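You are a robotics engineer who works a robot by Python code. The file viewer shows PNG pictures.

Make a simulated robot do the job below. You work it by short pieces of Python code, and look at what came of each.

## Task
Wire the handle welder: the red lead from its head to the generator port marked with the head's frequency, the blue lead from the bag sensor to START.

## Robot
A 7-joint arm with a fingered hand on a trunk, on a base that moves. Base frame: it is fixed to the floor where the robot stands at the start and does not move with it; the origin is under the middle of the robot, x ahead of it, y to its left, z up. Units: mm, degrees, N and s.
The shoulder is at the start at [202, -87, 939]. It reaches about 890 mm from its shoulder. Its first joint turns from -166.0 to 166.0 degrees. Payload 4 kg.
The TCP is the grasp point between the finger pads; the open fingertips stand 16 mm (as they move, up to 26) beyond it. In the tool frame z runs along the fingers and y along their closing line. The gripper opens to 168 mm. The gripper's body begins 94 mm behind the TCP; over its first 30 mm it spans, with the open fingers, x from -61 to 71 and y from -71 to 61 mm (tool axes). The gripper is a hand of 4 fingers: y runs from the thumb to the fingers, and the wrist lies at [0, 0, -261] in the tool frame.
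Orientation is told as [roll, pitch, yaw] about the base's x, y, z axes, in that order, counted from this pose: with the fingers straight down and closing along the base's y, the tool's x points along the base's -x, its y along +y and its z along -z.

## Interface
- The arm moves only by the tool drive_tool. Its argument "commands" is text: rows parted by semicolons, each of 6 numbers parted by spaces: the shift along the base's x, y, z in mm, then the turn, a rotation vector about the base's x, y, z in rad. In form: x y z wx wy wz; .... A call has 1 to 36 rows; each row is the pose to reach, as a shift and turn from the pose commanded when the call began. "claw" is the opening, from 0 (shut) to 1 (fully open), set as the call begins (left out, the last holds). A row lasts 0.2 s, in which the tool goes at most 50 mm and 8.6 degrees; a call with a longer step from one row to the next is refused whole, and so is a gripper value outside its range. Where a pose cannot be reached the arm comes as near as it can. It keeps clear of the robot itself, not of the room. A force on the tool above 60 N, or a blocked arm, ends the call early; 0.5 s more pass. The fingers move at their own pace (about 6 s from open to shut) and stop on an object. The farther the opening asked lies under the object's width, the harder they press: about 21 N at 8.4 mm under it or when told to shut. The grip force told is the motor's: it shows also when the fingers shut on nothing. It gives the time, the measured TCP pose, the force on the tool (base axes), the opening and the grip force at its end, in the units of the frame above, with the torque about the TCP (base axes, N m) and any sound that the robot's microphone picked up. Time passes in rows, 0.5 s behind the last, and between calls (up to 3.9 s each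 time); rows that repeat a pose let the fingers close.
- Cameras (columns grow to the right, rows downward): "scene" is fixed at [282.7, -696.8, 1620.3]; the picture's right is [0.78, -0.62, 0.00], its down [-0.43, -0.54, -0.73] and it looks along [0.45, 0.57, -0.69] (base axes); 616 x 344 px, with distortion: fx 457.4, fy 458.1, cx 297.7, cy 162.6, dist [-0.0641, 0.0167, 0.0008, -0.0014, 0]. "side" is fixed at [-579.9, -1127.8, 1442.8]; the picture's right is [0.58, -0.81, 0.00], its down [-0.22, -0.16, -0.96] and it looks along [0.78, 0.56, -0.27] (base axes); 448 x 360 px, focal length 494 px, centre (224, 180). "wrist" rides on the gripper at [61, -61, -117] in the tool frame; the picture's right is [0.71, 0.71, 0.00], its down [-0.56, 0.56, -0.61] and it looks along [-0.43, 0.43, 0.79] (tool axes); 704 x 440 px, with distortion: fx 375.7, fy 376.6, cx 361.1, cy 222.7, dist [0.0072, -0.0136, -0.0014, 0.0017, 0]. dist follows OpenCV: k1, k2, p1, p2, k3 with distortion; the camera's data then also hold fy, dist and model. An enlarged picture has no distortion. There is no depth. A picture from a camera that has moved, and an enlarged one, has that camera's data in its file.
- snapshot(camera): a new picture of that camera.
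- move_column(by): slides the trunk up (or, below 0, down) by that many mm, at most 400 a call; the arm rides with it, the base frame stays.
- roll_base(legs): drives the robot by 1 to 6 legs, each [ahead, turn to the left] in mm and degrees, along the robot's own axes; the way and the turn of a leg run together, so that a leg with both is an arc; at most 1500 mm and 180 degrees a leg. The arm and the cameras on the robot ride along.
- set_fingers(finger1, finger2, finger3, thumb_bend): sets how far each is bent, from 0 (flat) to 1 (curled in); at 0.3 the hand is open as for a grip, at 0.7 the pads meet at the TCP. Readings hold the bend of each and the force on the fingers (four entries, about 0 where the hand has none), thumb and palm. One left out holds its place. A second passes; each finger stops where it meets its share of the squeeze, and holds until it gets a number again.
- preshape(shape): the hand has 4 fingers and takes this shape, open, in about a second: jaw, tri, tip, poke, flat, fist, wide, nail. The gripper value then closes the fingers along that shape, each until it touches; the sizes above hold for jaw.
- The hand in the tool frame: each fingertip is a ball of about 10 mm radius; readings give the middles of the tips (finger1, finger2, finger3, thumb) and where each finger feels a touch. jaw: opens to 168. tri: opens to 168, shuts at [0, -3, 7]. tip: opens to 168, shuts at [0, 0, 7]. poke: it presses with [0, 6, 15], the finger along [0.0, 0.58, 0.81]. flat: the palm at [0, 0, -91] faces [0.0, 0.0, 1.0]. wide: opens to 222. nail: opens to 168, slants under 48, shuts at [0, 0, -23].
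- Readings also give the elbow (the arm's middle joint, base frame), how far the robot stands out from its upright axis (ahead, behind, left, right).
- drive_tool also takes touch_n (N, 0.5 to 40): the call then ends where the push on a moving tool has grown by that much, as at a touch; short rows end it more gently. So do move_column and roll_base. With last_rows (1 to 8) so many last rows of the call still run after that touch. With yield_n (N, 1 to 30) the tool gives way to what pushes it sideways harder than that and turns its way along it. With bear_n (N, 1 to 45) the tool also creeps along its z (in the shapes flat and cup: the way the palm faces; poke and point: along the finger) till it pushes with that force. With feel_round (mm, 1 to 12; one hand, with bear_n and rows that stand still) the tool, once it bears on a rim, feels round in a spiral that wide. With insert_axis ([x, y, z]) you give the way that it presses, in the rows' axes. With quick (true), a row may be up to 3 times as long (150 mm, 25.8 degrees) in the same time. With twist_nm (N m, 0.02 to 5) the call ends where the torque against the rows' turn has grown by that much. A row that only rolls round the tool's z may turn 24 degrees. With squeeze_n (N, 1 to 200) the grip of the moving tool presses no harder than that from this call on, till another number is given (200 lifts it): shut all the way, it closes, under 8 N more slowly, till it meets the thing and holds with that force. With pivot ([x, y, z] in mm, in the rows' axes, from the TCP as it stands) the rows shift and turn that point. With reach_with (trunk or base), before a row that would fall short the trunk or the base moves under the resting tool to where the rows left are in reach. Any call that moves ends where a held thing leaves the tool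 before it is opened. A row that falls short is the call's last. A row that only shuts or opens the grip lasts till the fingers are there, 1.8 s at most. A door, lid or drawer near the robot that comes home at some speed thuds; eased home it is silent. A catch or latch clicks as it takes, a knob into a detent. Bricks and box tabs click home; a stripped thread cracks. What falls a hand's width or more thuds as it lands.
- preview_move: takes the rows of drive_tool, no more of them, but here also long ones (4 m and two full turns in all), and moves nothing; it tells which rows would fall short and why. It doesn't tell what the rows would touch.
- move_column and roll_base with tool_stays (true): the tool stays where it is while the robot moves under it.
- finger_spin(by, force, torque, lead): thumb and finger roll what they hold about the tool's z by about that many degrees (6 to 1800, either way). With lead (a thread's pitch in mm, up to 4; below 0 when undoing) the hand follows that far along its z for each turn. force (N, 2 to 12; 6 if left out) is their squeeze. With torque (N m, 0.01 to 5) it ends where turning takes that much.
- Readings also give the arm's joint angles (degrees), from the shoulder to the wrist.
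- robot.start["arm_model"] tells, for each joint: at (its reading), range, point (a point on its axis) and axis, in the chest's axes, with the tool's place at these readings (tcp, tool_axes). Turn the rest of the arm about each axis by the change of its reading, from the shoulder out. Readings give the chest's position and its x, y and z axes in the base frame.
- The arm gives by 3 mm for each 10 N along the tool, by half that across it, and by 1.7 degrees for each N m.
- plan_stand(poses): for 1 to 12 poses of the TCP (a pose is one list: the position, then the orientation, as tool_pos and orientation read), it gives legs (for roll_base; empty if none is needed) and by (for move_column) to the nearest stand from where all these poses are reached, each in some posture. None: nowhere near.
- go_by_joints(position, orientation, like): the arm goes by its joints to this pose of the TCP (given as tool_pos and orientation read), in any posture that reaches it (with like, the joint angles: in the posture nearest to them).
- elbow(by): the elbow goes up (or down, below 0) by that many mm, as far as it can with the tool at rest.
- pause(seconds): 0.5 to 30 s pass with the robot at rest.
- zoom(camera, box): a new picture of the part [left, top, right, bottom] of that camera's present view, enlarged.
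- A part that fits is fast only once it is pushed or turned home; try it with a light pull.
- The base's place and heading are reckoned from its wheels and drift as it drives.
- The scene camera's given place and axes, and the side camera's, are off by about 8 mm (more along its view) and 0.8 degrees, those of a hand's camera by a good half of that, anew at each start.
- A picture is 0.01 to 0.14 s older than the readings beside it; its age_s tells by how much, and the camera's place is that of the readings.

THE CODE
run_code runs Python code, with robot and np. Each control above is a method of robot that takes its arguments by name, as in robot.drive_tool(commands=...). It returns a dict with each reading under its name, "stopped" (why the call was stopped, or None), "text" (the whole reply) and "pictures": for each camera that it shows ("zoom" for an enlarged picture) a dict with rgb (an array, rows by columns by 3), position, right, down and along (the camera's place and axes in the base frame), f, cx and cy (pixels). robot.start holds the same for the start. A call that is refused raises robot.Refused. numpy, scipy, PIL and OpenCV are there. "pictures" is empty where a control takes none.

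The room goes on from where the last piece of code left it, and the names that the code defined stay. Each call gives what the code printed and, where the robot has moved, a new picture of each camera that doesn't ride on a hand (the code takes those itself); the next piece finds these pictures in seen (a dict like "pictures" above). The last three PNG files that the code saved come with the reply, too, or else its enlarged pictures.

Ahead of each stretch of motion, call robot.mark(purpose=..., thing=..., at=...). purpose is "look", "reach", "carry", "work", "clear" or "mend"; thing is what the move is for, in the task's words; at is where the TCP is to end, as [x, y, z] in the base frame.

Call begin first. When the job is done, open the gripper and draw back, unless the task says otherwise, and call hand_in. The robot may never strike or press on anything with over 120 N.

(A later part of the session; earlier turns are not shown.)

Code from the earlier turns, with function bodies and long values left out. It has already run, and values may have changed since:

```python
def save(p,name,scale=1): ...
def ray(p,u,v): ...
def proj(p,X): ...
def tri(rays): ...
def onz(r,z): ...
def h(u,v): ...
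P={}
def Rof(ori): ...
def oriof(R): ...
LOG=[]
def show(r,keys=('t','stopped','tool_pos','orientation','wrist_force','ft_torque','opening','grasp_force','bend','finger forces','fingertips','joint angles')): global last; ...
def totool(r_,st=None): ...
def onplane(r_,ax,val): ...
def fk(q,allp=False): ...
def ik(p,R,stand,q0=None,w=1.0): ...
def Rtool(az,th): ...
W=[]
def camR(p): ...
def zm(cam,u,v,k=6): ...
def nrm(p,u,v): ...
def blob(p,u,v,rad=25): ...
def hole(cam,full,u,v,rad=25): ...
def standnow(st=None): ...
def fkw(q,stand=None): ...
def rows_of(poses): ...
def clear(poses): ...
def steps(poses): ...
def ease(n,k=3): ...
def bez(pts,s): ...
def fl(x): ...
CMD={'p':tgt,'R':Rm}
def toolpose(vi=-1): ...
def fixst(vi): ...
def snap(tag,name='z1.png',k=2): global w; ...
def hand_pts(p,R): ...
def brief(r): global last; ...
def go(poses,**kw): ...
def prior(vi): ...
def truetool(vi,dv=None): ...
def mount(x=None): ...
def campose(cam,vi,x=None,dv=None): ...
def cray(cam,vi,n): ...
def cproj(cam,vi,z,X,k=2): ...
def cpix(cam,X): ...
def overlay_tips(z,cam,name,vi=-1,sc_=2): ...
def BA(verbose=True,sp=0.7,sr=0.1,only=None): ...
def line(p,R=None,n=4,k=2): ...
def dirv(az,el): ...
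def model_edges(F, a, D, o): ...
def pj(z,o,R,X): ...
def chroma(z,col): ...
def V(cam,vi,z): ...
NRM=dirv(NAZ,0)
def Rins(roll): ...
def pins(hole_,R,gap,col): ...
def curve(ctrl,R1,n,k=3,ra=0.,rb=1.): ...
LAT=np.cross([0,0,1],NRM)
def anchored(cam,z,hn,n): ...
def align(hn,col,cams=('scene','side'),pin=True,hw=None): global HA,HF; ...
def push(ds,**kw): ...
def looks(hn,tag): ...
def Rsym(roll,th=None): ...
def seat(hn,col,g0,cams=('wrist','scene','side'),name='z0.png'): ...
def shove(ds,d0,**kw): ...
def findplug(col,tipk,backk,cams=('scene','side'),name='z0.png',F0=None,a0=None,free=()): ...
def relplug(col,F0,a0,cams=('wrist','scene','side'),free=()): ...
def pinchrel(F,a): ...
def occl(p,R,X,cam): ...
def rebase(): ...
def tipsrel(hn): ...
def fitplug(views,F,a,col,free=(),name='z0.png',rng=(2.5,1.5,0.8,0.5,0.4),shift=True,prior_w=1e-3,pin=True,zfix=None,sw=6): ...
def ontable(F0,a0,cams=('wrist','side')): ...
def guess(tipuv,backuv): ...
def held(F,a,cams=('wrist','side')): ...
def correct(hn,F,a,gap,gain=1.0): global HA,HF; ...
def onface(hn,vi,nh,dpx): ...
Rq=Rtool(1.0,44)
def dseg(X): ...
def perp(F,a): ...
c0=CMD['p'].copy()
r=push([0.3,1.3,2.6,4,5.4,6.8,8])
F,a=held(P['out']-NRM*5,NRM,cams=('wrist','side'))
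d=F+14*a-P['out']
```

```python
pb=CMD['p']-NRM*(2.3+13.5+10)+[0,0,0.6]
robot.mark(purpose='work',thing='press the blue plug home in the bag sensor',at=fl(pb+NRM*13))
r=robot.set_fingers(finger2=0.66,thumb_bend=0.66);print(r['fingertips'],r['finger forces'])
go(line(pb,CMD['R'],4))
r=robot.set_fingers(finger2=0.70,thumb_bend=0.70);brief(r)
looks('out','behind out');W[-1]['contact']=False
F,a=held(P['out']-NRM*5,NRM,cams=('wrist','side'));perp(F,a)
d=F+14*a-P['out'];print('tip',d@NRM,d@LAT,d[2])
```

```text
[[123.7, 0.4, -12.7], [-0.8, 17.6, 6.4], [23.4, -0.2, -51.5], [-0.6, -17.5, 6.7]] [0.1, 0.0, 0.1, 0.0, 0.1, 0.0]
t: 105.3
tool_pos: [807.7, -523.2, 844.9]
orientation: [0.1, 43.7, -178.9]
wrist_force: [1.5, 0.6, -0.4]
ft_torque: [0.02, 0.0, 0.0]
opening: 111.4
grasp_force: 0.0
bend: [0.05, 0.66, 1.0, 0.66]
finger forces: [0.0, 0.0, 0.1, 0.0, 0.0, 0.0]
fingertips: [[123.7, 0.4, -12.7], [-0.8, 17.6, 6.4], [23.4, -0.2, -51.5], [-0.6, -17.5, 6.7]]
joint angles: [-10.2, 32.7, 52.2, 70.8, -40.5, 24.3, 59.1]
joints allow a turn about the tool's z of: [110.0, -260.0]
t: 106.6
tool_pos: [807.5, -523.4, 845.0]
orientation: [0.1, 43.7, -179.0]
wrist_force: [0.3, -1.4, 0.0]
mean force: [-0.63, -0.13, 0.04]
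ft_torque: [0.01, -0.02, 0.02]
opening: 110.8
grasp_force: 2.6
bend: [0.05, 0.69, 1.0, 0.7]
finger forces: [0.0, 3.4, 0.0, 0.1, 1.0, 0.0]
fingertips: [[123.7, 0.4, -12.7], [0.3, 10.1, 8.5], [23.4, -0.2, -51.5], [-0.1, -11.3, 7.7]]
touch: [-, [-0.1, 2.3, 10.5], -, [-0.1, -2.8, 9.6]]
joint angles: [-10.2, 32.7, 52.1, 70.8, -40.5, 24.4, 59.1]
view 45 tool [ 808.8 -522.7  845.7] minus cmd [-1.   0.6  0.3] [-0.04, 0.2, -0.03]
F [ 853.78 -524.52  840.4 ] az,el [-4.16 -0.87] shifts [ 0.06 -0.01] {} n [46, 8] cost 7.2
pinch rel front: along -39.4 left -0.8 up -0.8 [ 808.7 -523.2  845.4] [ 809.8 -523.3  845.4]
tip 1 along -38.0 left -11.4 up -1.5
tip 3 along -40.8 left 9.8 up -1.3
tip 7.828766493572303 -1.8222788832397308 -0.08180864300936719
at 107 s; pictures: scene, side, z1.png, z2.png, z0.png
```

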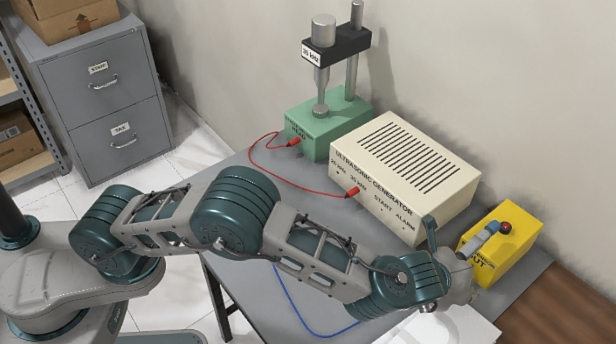

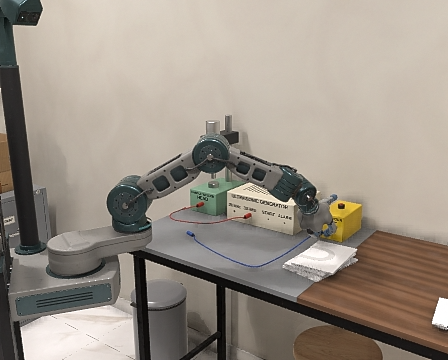

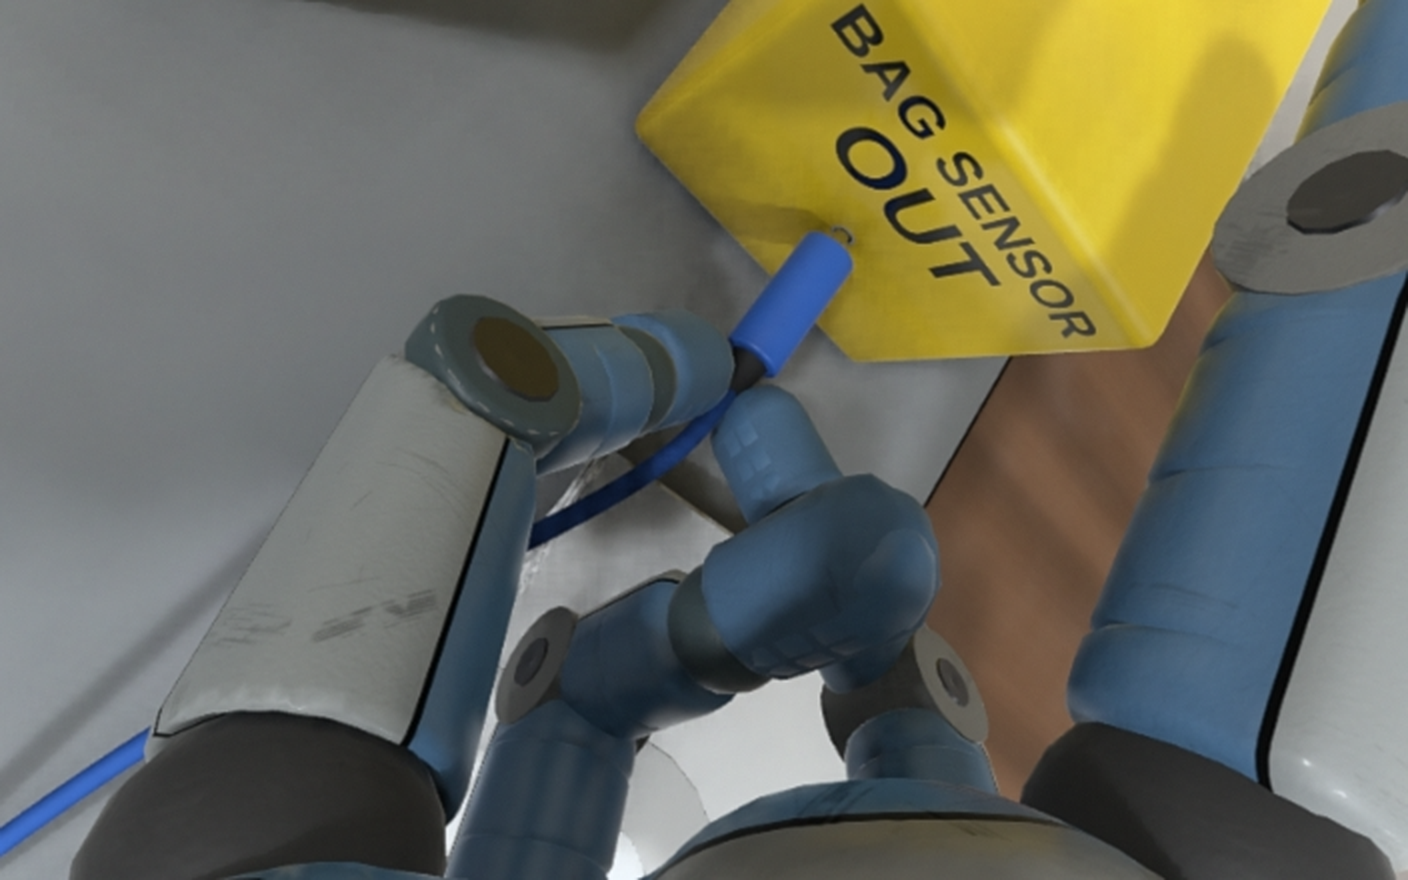

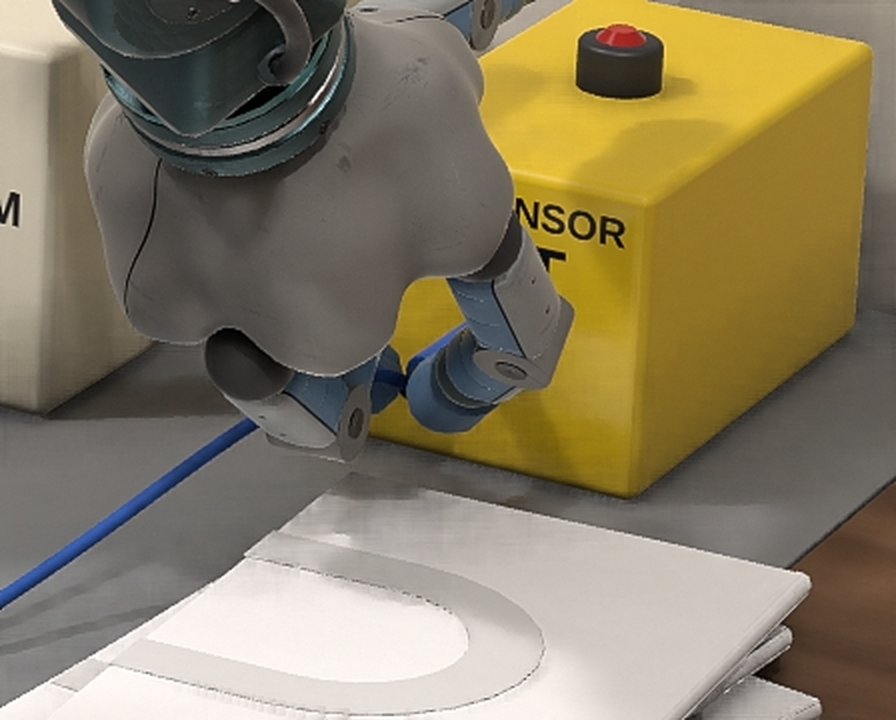

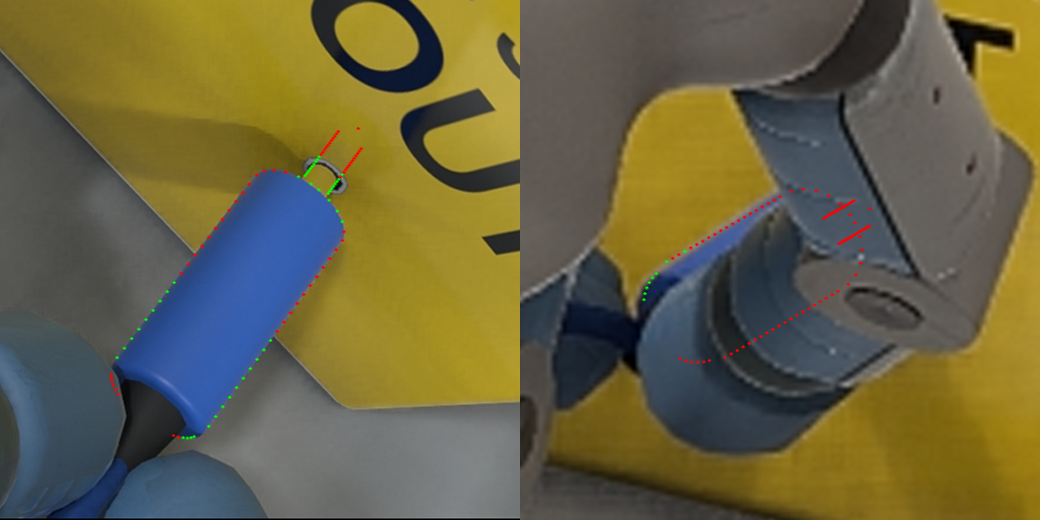

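```python
OFF=np.array(last['tool_pos'])-CMD['p'];p0=CMD['p']-LAT*0.7+[0,0,0.3];GAP=0
r=push([1.5,3.5,6,8.5,11,13,15,16.5,18],touch_n=20)
looks('out','pushed out')
F,a=held(P['out']-NRM*0.5,NRM,cams=('wrist','side'));perp(F,a)
d=F+14*a-P['out'];print('tip',d@NRM,d@LAT,d[2])
```

```text
t: 108.9
tool_pos: [818.1, -524.9, 847.2]
orientation: [-0.4, 43.2, -179.5]
wrist_force: [-19.4, 5.2, 1.2]
ft_torque: [0.06, 0.16, 0.02]
opening: 110.6
grasp_force: 13.5
bend: [0.05, 0.68, 1.0, 0.7]
finger forces: [0.1, 11.6, 0.0, 0.0, 15.5, 0.0]
fingertips: [[123.7, 0.4, -12.7], [0.1, 12.3, 7.0], [23.4, -0.2, -51.5], [-0.6, -7.7, 6.7]]
touch: [-, [1.7, 7.8, 11.3], -, [1.4, -3.5, 9.6]]
joint angles: [-8.9, 29.9, 54.2, 66.4, -40.2, 26.3, 61.8]
joints allow a turn about the tool's z of: [110.0, -240.0]
depth by reading 10.633672427005115
view 46 tool [ 819.  -523.8  846.9] minus cmd [-8.8  0.7  1.2] [0.32, 0.84, -0.09]
F [ 862.26 -515.28  836.89] az,el [ 11.26 -29.83] shifts [ 0. -0.] {} n [0, 14] cost 0.2
pinch rel front: along -37.7 left -2.9 up 5.0 [ 818.6 -524.3  847.1] [ 827.8 -524.5  845.7]
tip 1 along -39.0 left -13.3 up -16.5
tip 3 along -36.4 left 6.5 up -15.2
tip 13.944530917698552 10.955822676058826 -10.338827969075396
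at 109 s; pictures: scene, side, z1.png, z2.png, z0.png
```

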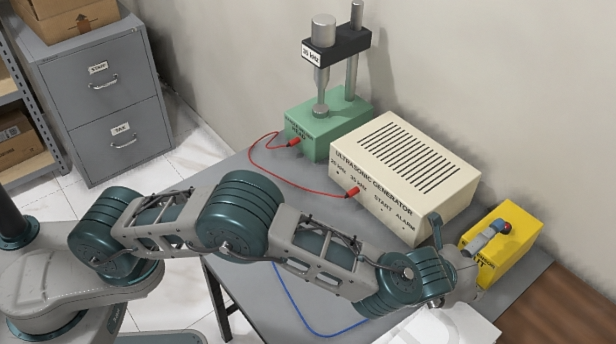

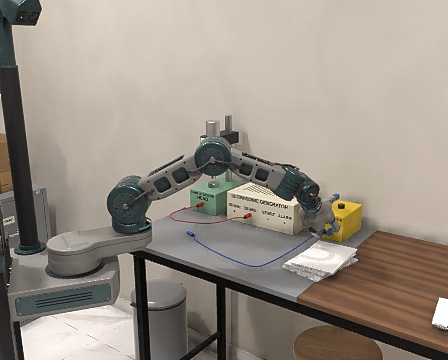

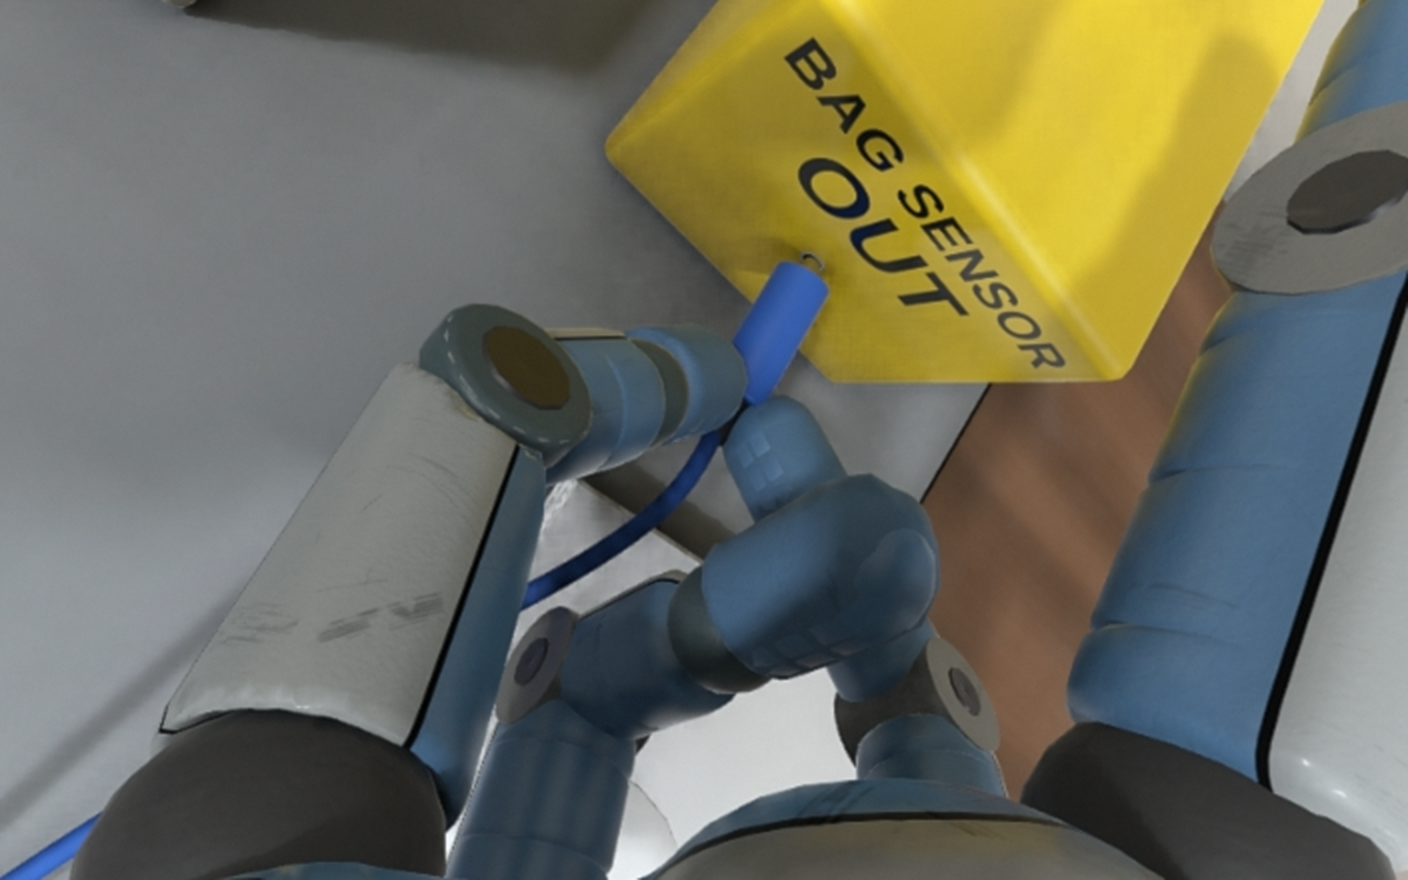

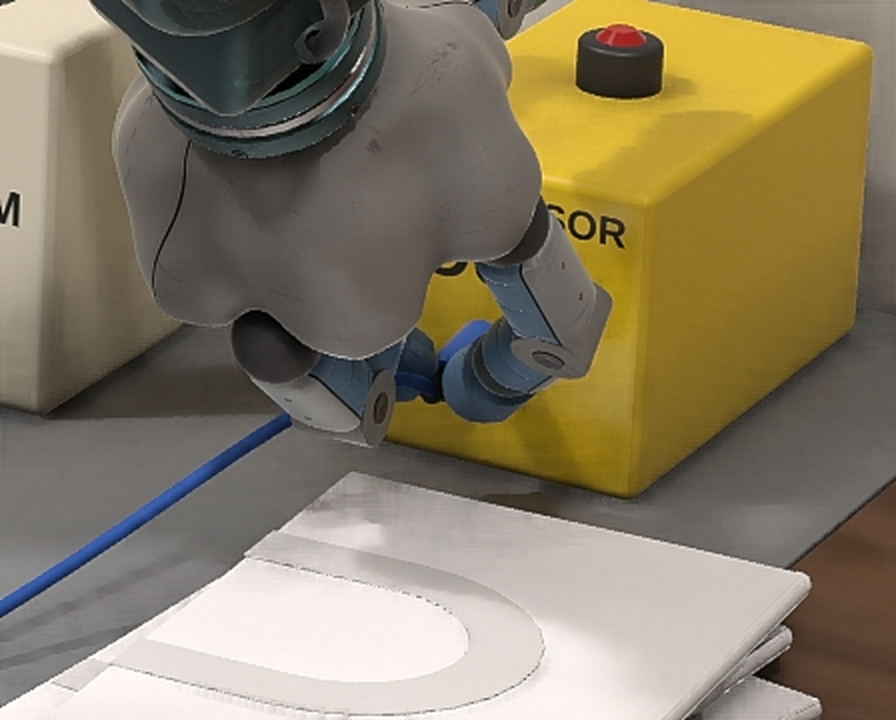

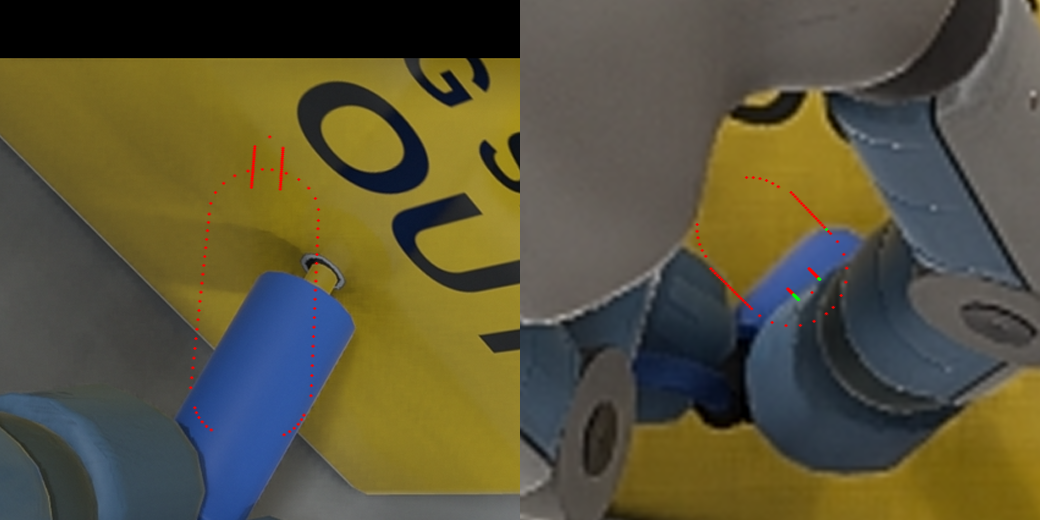

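```python
import inspect
print(last['text'])
tipsrel('out')
looks('out','state')
```

```text
t: 108.9
tool_pos: [818.1, -524.9, 847.2]
orientation: [-0.4, 43.2, -179.5]
wrist_force: [-19.4, 5.2, 1.2]
ft_torque: [0.06, 0.16, 0.02]
opening: 110.6
grasp_force: 13.5
shape: fingers
bend: [0.05, 0.68, 1.0, 0.7]
finger forces: [0.1, 11.6, 0.0, 0.0, 15.5, 0.0]
fingertips: [[123.7, 0.4, -12.7], [0.1, 12.3, 7.0], [23.4, -0.2, -51.5], [-0.6, -7.7, 6.7]]
touch: [-, [1.7, 7.8, 11.3], -, [1.4, -3.5, 9.6]]
joint angles: [-8.9, 29.9, 54.2, 66.4, -40.2, 26.3, 61.8]
elbow: [462.6, -349.0, 1140.0]
joints allow a turn about the tool's z of: [110.0, -240.0]
trunk travel left (down, up): [-502.0, 88.0]
robot x, y, heading: [139.9, -42.7, -35.1]
stands out: [914.0, 263.0, 267.0, 267.0]
chest position: [135.1, -42.3, 1017.8]
chest axes: [[0.8139, -0.5809, 0.0016], [0.5809, 0.8139, 0.0006], [-0.0016, 0.0005, 1.0]]
tip 1 -36.0 -13.9 1.7
tip 3 -37.5 6.1 1.5
view 47 tool [ 819.  -523.8  846.9] minus cmd [-8.8  0.7  1.2] [0.33, 0.85, -0.1]
at 109 s; pictures: z1.png, z0.png, z2.png
```

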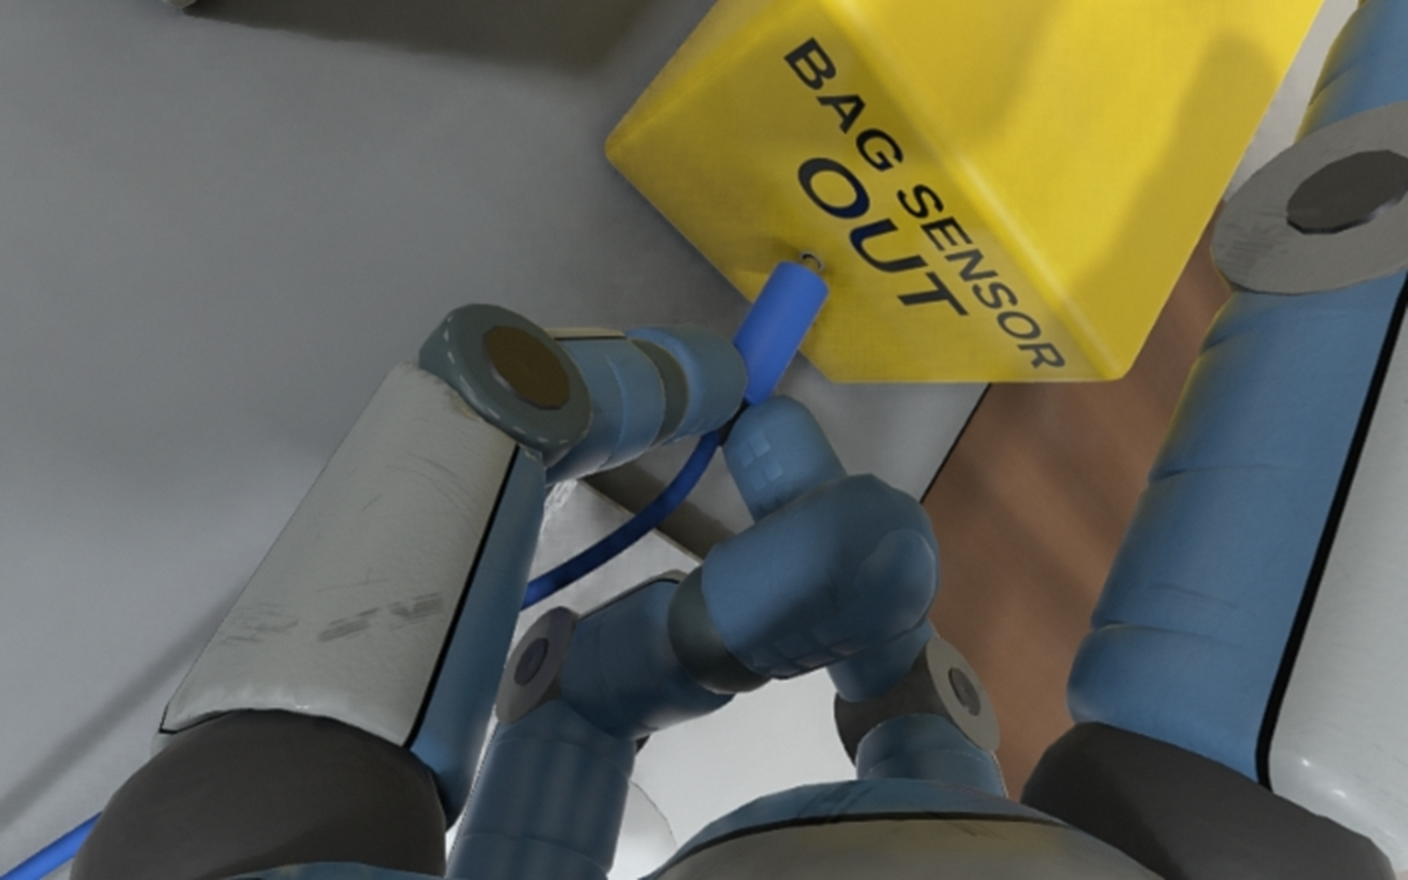

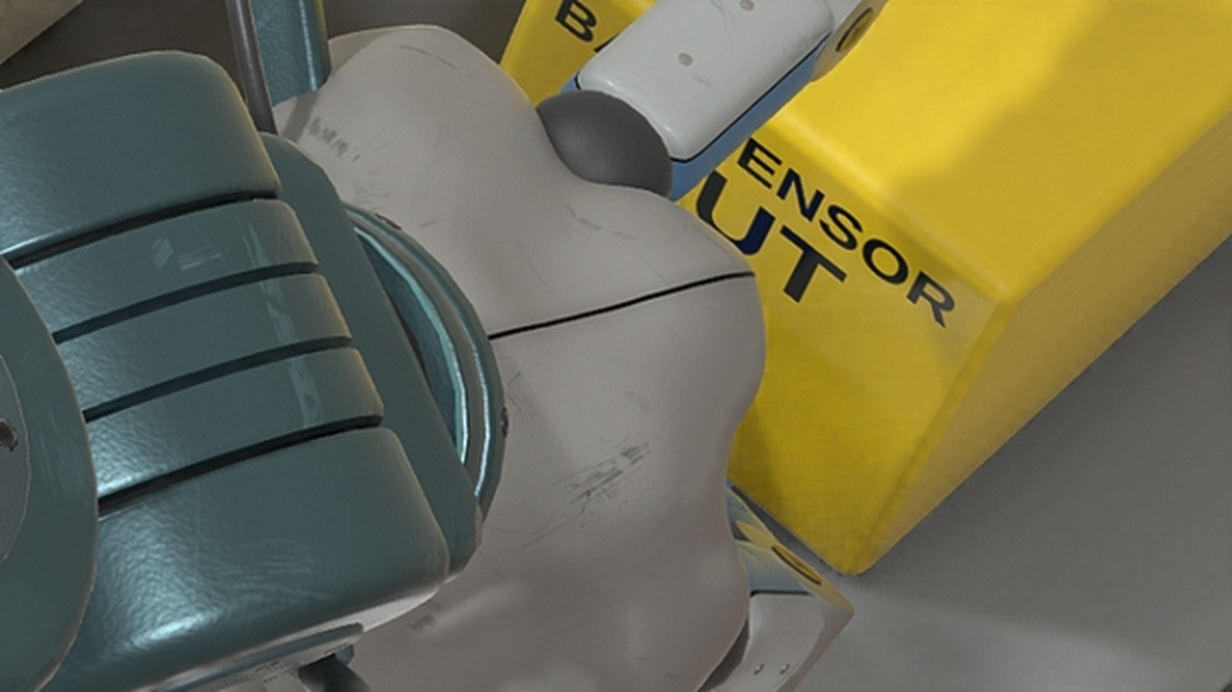

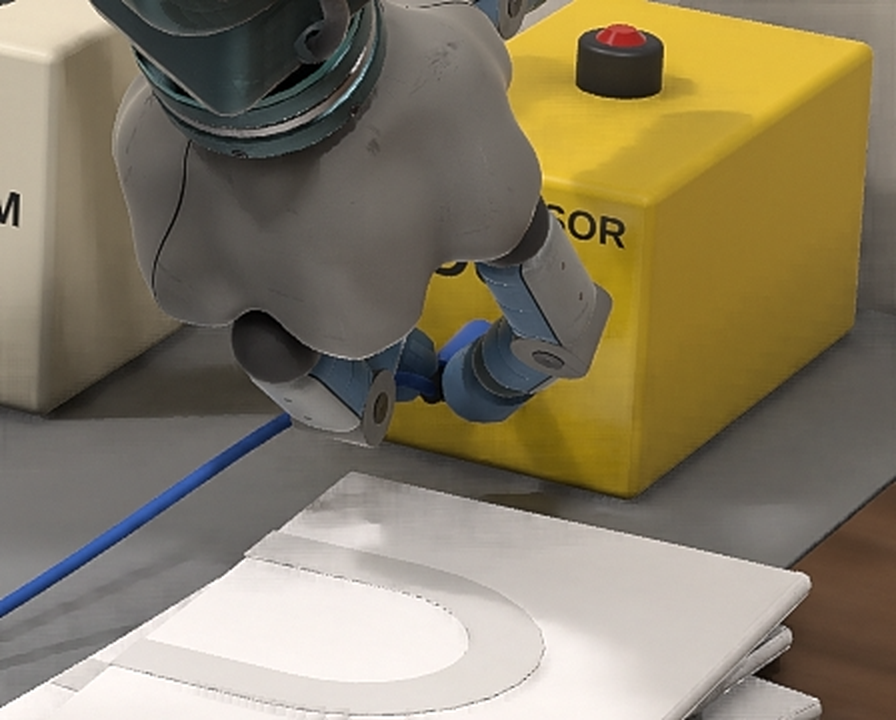

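```python
pold=p0.copy();pn=p0+LAT*3.0+np.array([0,0,-0.9])
robot.mark(purpose='mend',thing='blue lead plug in bag sensor OUT',at=fl(pn+NRM*11))
R=CMD['R']
r=go([(pold+(pn-pold)*s+NRM*d,R) for s,d in [(0.1,16),(0.4,13.5),(0.8,11.7),(1,11),(1,11),(1,11)]])
p0=pn
tipsrel('out')
snap('relief')
```

```text
t: 110.7
tool_pos: [816.8, -522.7, 847.0]
orientation: [0.1, 43.6, -179.1]
wrist_force: [-5.6, -0.3, 0.0]
mean force: [-6.34, -1.44, 1.42]
ft_torque: [0.01, 0.02, -0.01]
opening: 110.8
grasp_force: 5.4
bend: [0.05, 0.69, 1.0, 0.7]
finger forces: [0.0, 6.7, 0.0, 0.0, 3.7, 0.1]
fingertips: [[123.7, 0.4, -12.7], [0.1, 11.7, 7.9], [23.4, -0.2, -51.5], [-0.2, -11.0, 7.1]]
touch: [-, [1.5, 8.0, 12.3], -, [2.3, -4.8, 11.1]]
joint angles: [-9.6, 31.0, 53.2, 68.5, -40.0, 25.0, 60.6]
joints allow a turn about the tool's z of: [110.0, -260.0]
tip 1 -35.4 -13.3 1.0
tip 3 -37.1 9.4 1.5
view 48 tool [ 817.2 -521.2  847.5] minus cmd [-3.7  0.2  2.7] [-0.1, 0.31, -0.14]
at 111 s; pictures: scene, side, z1.png
```

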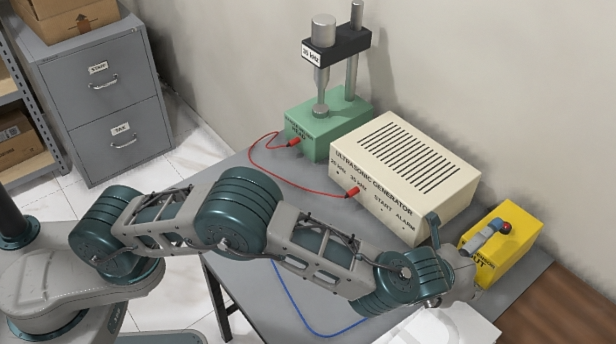

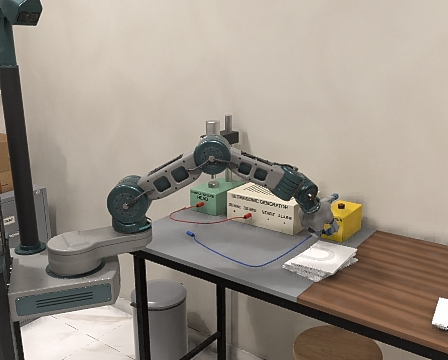

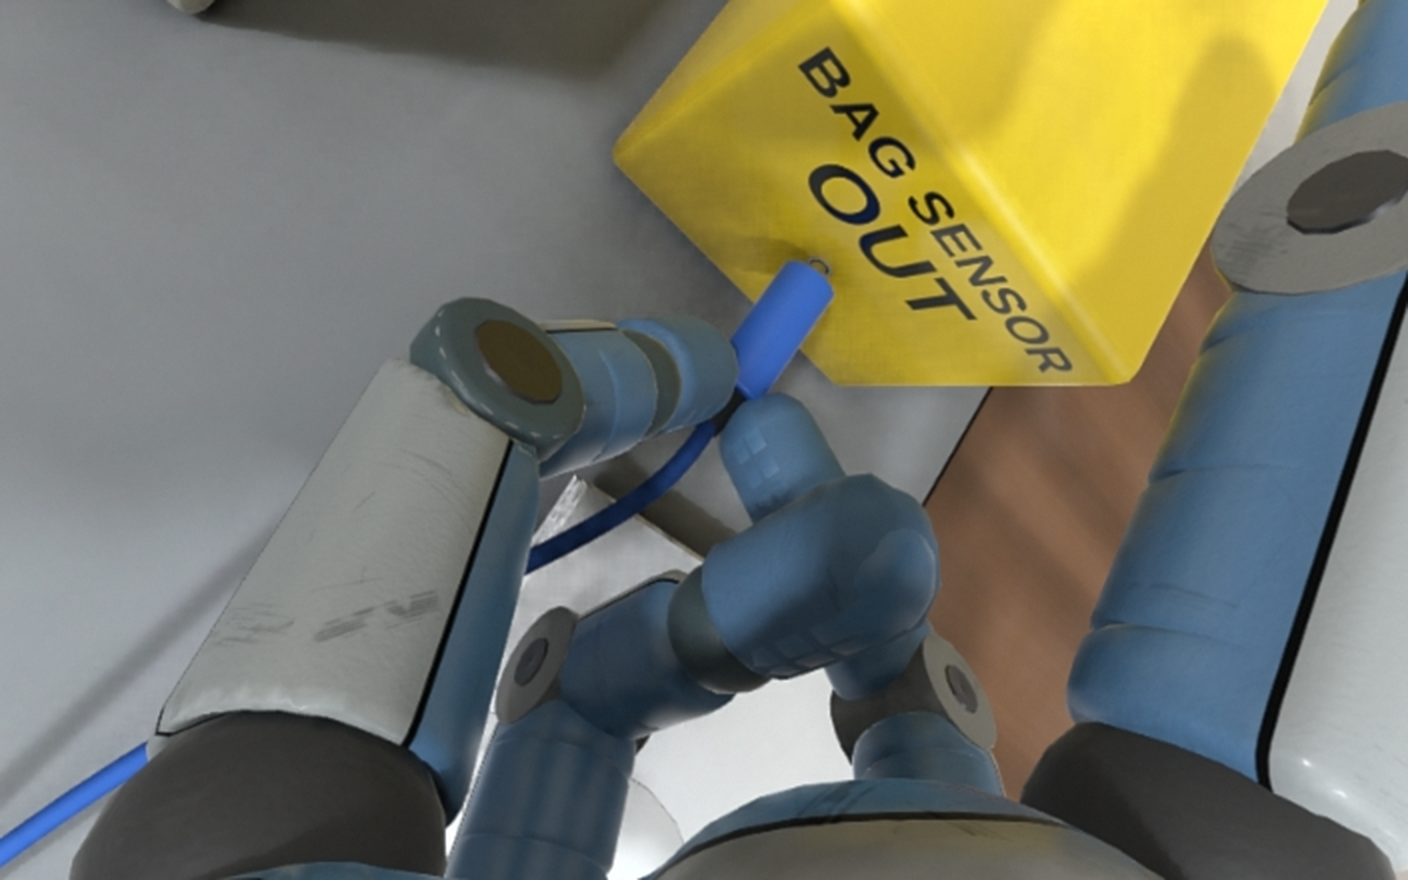

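```python
F,a=seat('out','b',5.3,cams=('wrist','side'))
zz=zm('wrist',*cpix('wrist',P['out']-NRM*18),4);save(zz,'z1.png',2)
```

```text
F [ 854.66 -523.95  841.79] az,el [1.6  5.11] shifts [0. 0.] {} n [4, 24] cost 1.4
gap 5.28 left -0.56 up 1.52  yaw err 3.00 pitch 5.11
at 111 s; pictures: z0.png, z1.png
```

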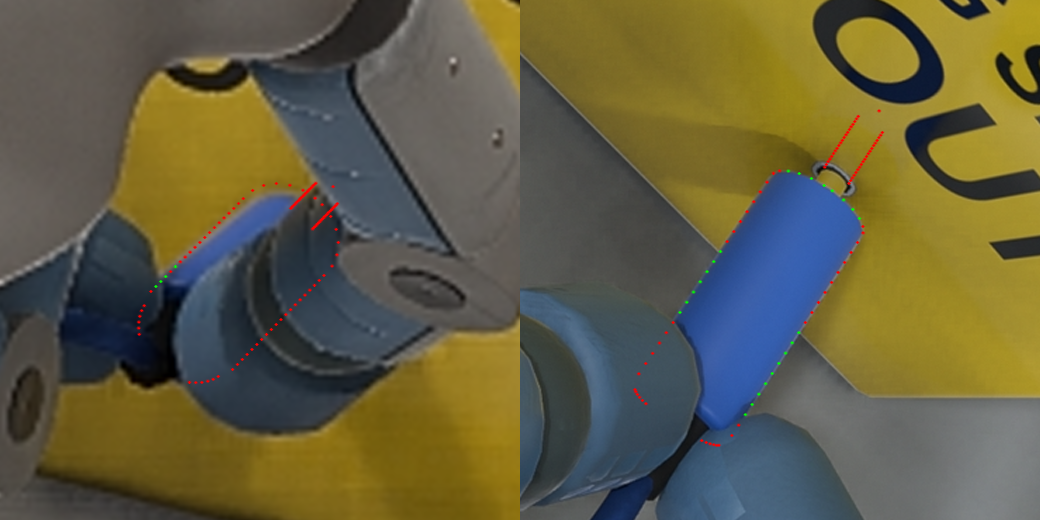

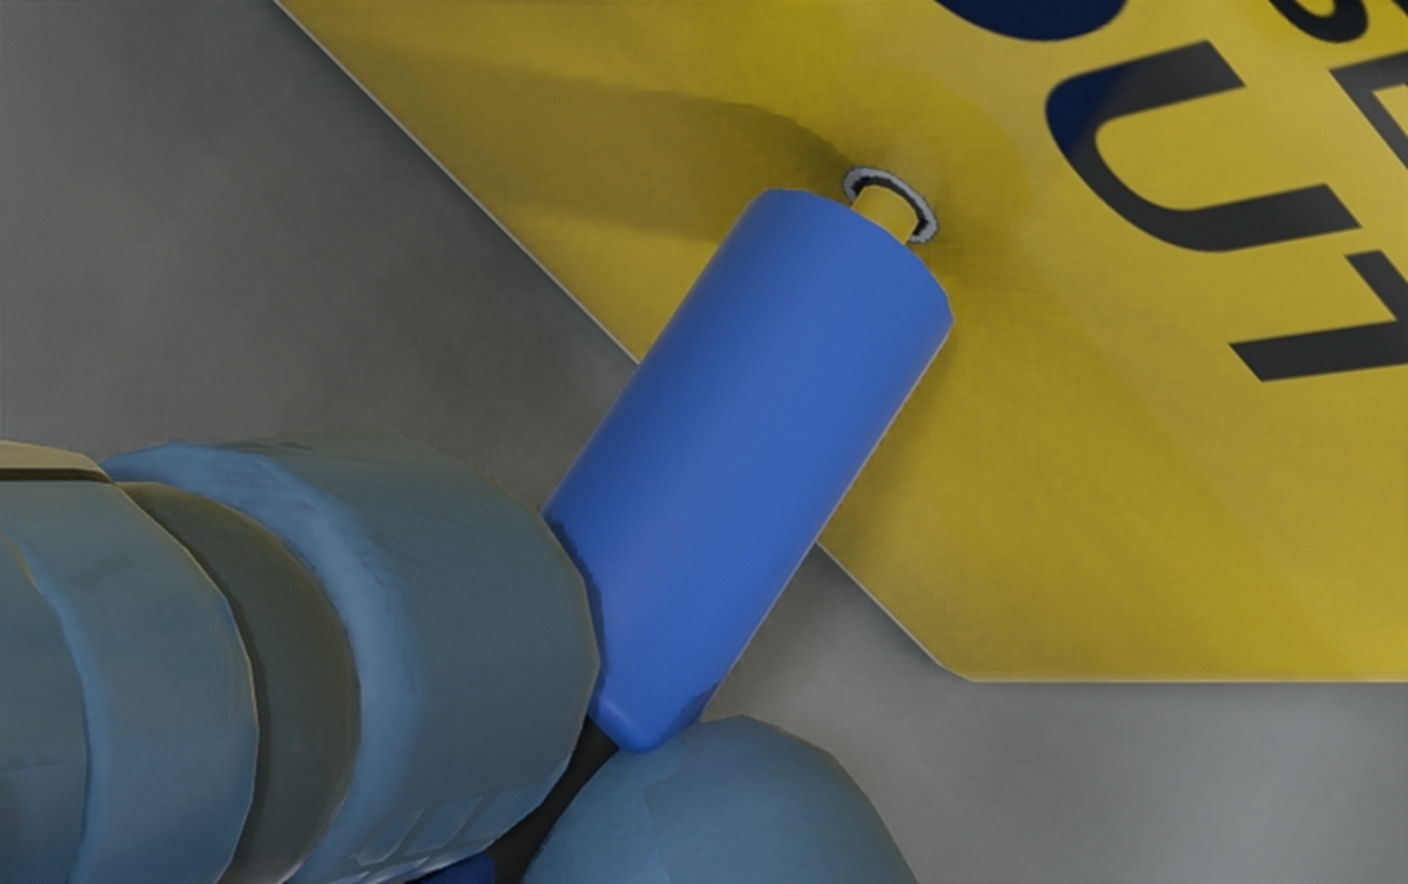

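```python
pold=p0.copy();pn=p0+LAT*1.2
robot.mark(purpose='work',thing='blue lead plug in bag sensor OUT',at=fl(pn+NRM*18))
r=go([(pold+(pn-pold)*s+NRM*d,R) for s,d in [(0.2,12),(0.4,13.2),(0.6,14.4),(0.8,15.6),(1,16.8),(1,18),(1,18),(1,18)]])
p0=pn
tipsrel('out')
snap('push2',None)
zz=zm('wrist',*cpix('wrist',P['out']-NRM*18),4);save(zz,'z1.png',2)
```

```text
t: 112.8
tool_pos: [818.0, -523.8, 847.7]
orientation: [-0.1, 43.4, -179.6]
wrist_force: [-16.1, -0.9, 3.0]
mean force: [-16.12, -0.95, 2.91]
ft_torque: [-0.03, 0.1, -0.01]
opening: 111.0
grasp_force: 9.4
bend: [0.05, 0.69, 1.0, 0.7]
finger forces: [0.0, 10.5, 0.1, 0.0, 9.1, 0.1]
fingertips: [[123.7, 0.4, -12.7], [0.0, 10.1, 7.4], [23.4, -0.2, -51.5], [0.5, -12.8, 9.0]]
touch: [-, [2.2, 6.0, 12.1], -, [1.7, -6.9, 11.8]]
joint angles: [-9.5, 30.3, 53.5, 67.6, -39.6, 25.5, 61.4]
joints allow a turn about the tool's z of: [110.0, -260.0]
tip 1 -37.5 -9.4 1.7
tip 3 -36.9 13.6 0.8
view 49 tool [ 819.8 -524.8  848. ] minus cmd [-8.2 -4.5  3.2] [0.08, 0.62, -0.45]
at 113 s; pictures: scene, side, z1.png
```

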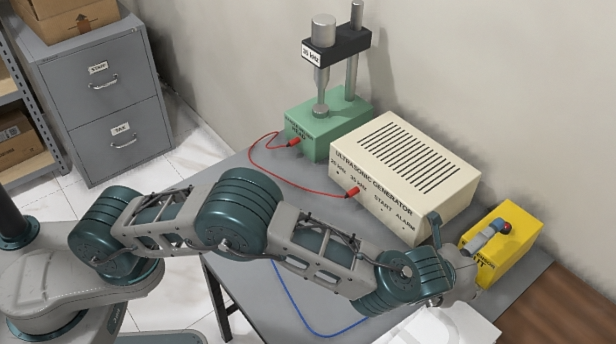

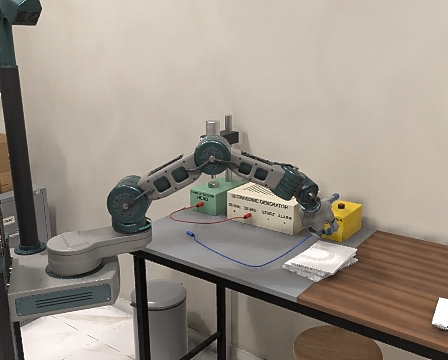

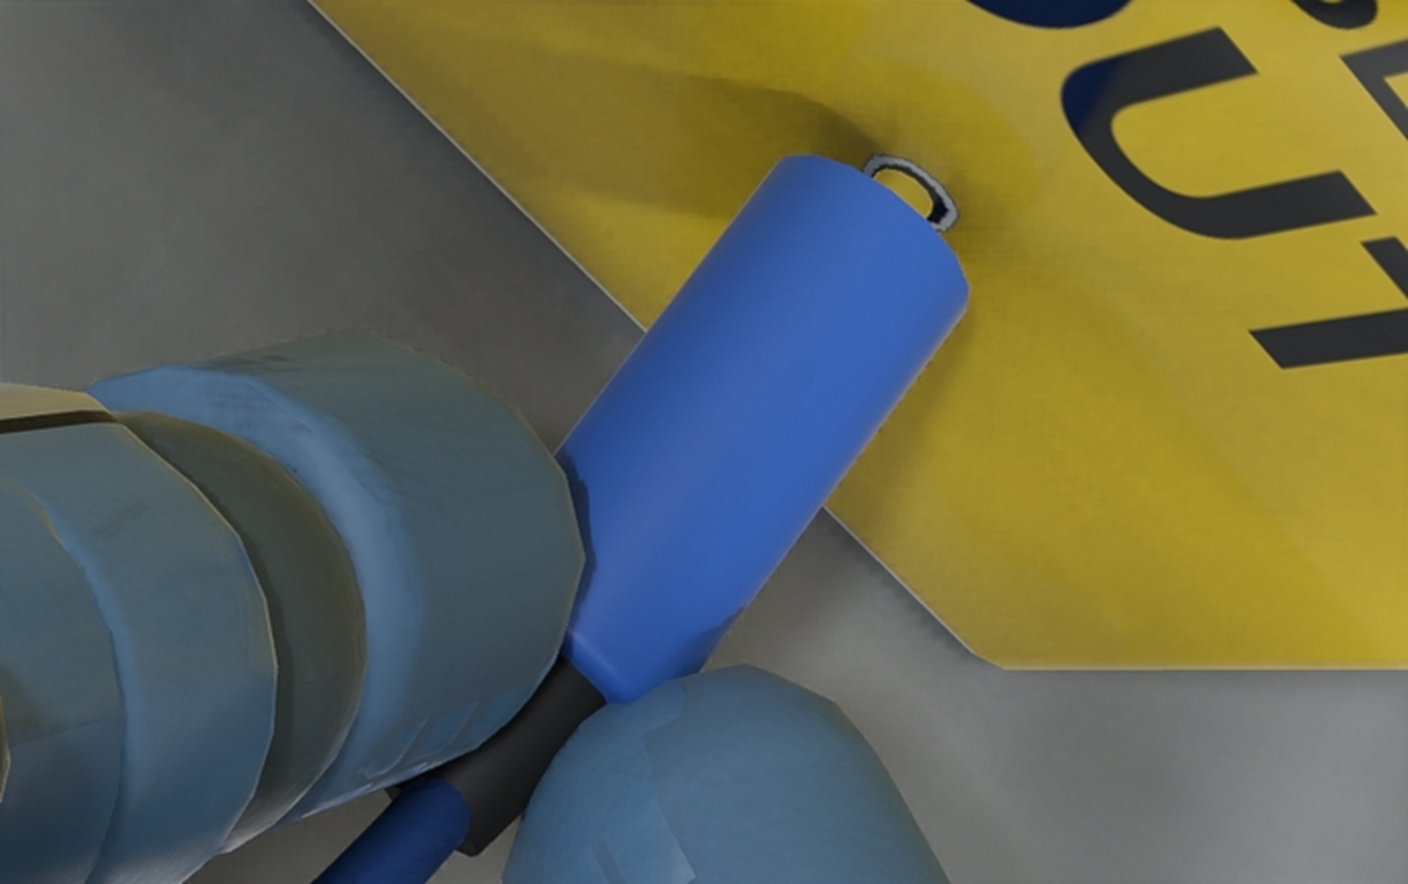

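```python
pold=p0.copy();pn=p0-LAT*0.5+np.array([0,0,1.6])
robot.mark(purpose='work',thing='blue lead plug in bag sensor OUT',at=fl(pn+NRM*19.5))
r=go([(pold+(pn-pold)*s+NRM*d,R) for s,d in [(0.25,18.2),(0.5,18.6),(0.75,19),(1,19.5),(1,19.5),(1,19.5)]])
p0=pn
tipsrel('out')
snap('push3',None)
zz=zm('wrist',*cpix('wrist',P['out']-NRM*18),4);save(zz,'z1.png',2)
```

```text
t: 114.0
tool_pos: [822.6, -524.1, 848.3]
orientation: [0.0, 43.4, -179.5]
wrist_force: [-12.8, -1.1, 1.7]
mean force: [-13.11, -1.49, 1.53]
ft_torque: [0.0, 0.07, 0.0]
opening: 111.0
grasp_force: 8.1
bend: [0.05, 0.7, 1.0, 0.7]
finger forces: [0.0, 9.2, 0.0, 0.0, 7.1, 0.0]
fingertips: [[123.7, 0.4, -12.7], [0.0, 10.1, 7.4], [23.4, -0.2, -51.5], [0.5, -12.8, 9.0]]
touch: [-, [1.0, 4.9, 11.6], -, [1.7, -6.4, 13.3]]
joint angles: [-9.2, 29.9, 53.7, 66.9, -39.6, 25.8, 61.8]
joints allow a turn about the tool's z of: [110.0, -260.0]
heard: snap
tip 1 -35.6 -11.7 2.2
tip 3 -34.9 11.3 1.4
view 50 tool [ 821.6 -523.   847.7] minus cmd [-7.8 -2.2  1.3] [0.04, 0.62, -0.4]
at 114 s; pictures: scene, side, z1.png
```

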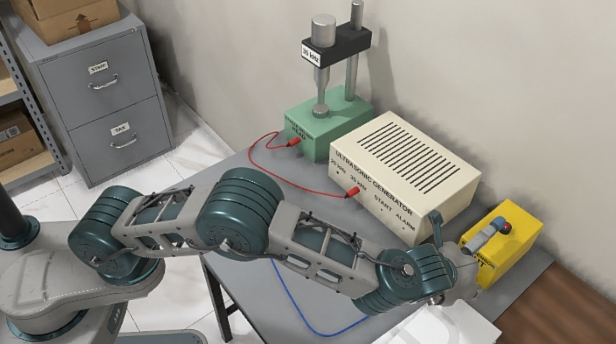

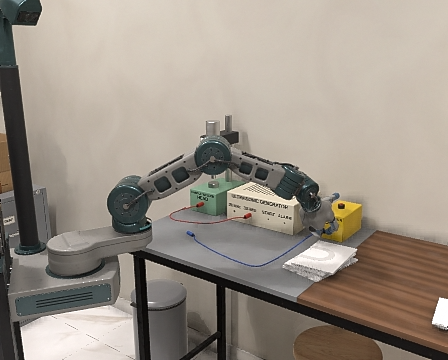

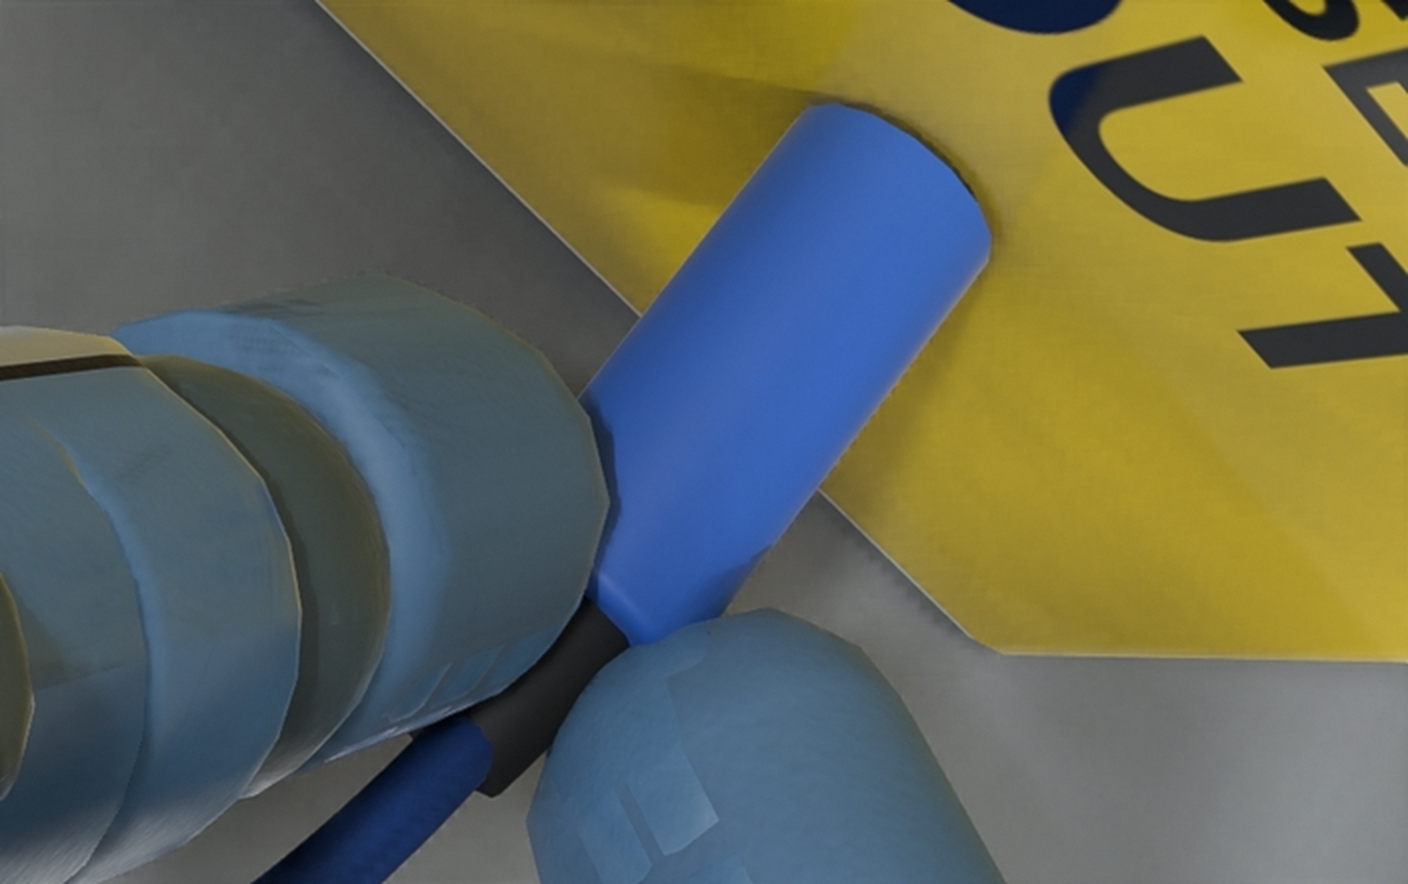

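```python
F,a=seat('out','b',0.8,cams=('wrist','side'))
print(last['tool_pos'], CMD['p'], toolpose(-1)[0], truetool(-1)[0])
for l in LOG[-6:]: print(l['t'],l['tool_pos'],l['wrist_force'])
zz=zm('wrist',*cpix('wrist',P['out']-NRM*5),6);save(zz,'z1.png',2)
```

```text
F [ 859.93 -524.14  840.36] az,el [-4.24  1.81] shifts [-0. -0.] {} n [1, 17] cost 0.8
gap 0.01 left -0.62 up 0.09  yaw err -2.83 pitch 1.81
[822.6, -524.1, 848.3] [ 829.4 -520.8  846.4] [ 821.6 -523.   847.7] [ 822.1 -523.6  848. ]
105.3 [807.7, -523.2, 844.9] [1.5, 0.6, -0.4]
106.6 [807.5, -523.4, 845.0] [0.3, -1.4, 0.0]
108.9 [818.1, -524.9, 847.2] [-19.4, 5.2, 1.2]
110.7 [816.8, -522.7, 847.0] [-5.6, -0.3, 0.0]
112.8 [818.0, -523.8, 847.7] [-16.1, -0.9, 3.0]
114.0 [822.6, -524.1, 848.3] [-12.8, -1.1, 1.7]
at 114 s; pictures: z0.png, z1.png
```

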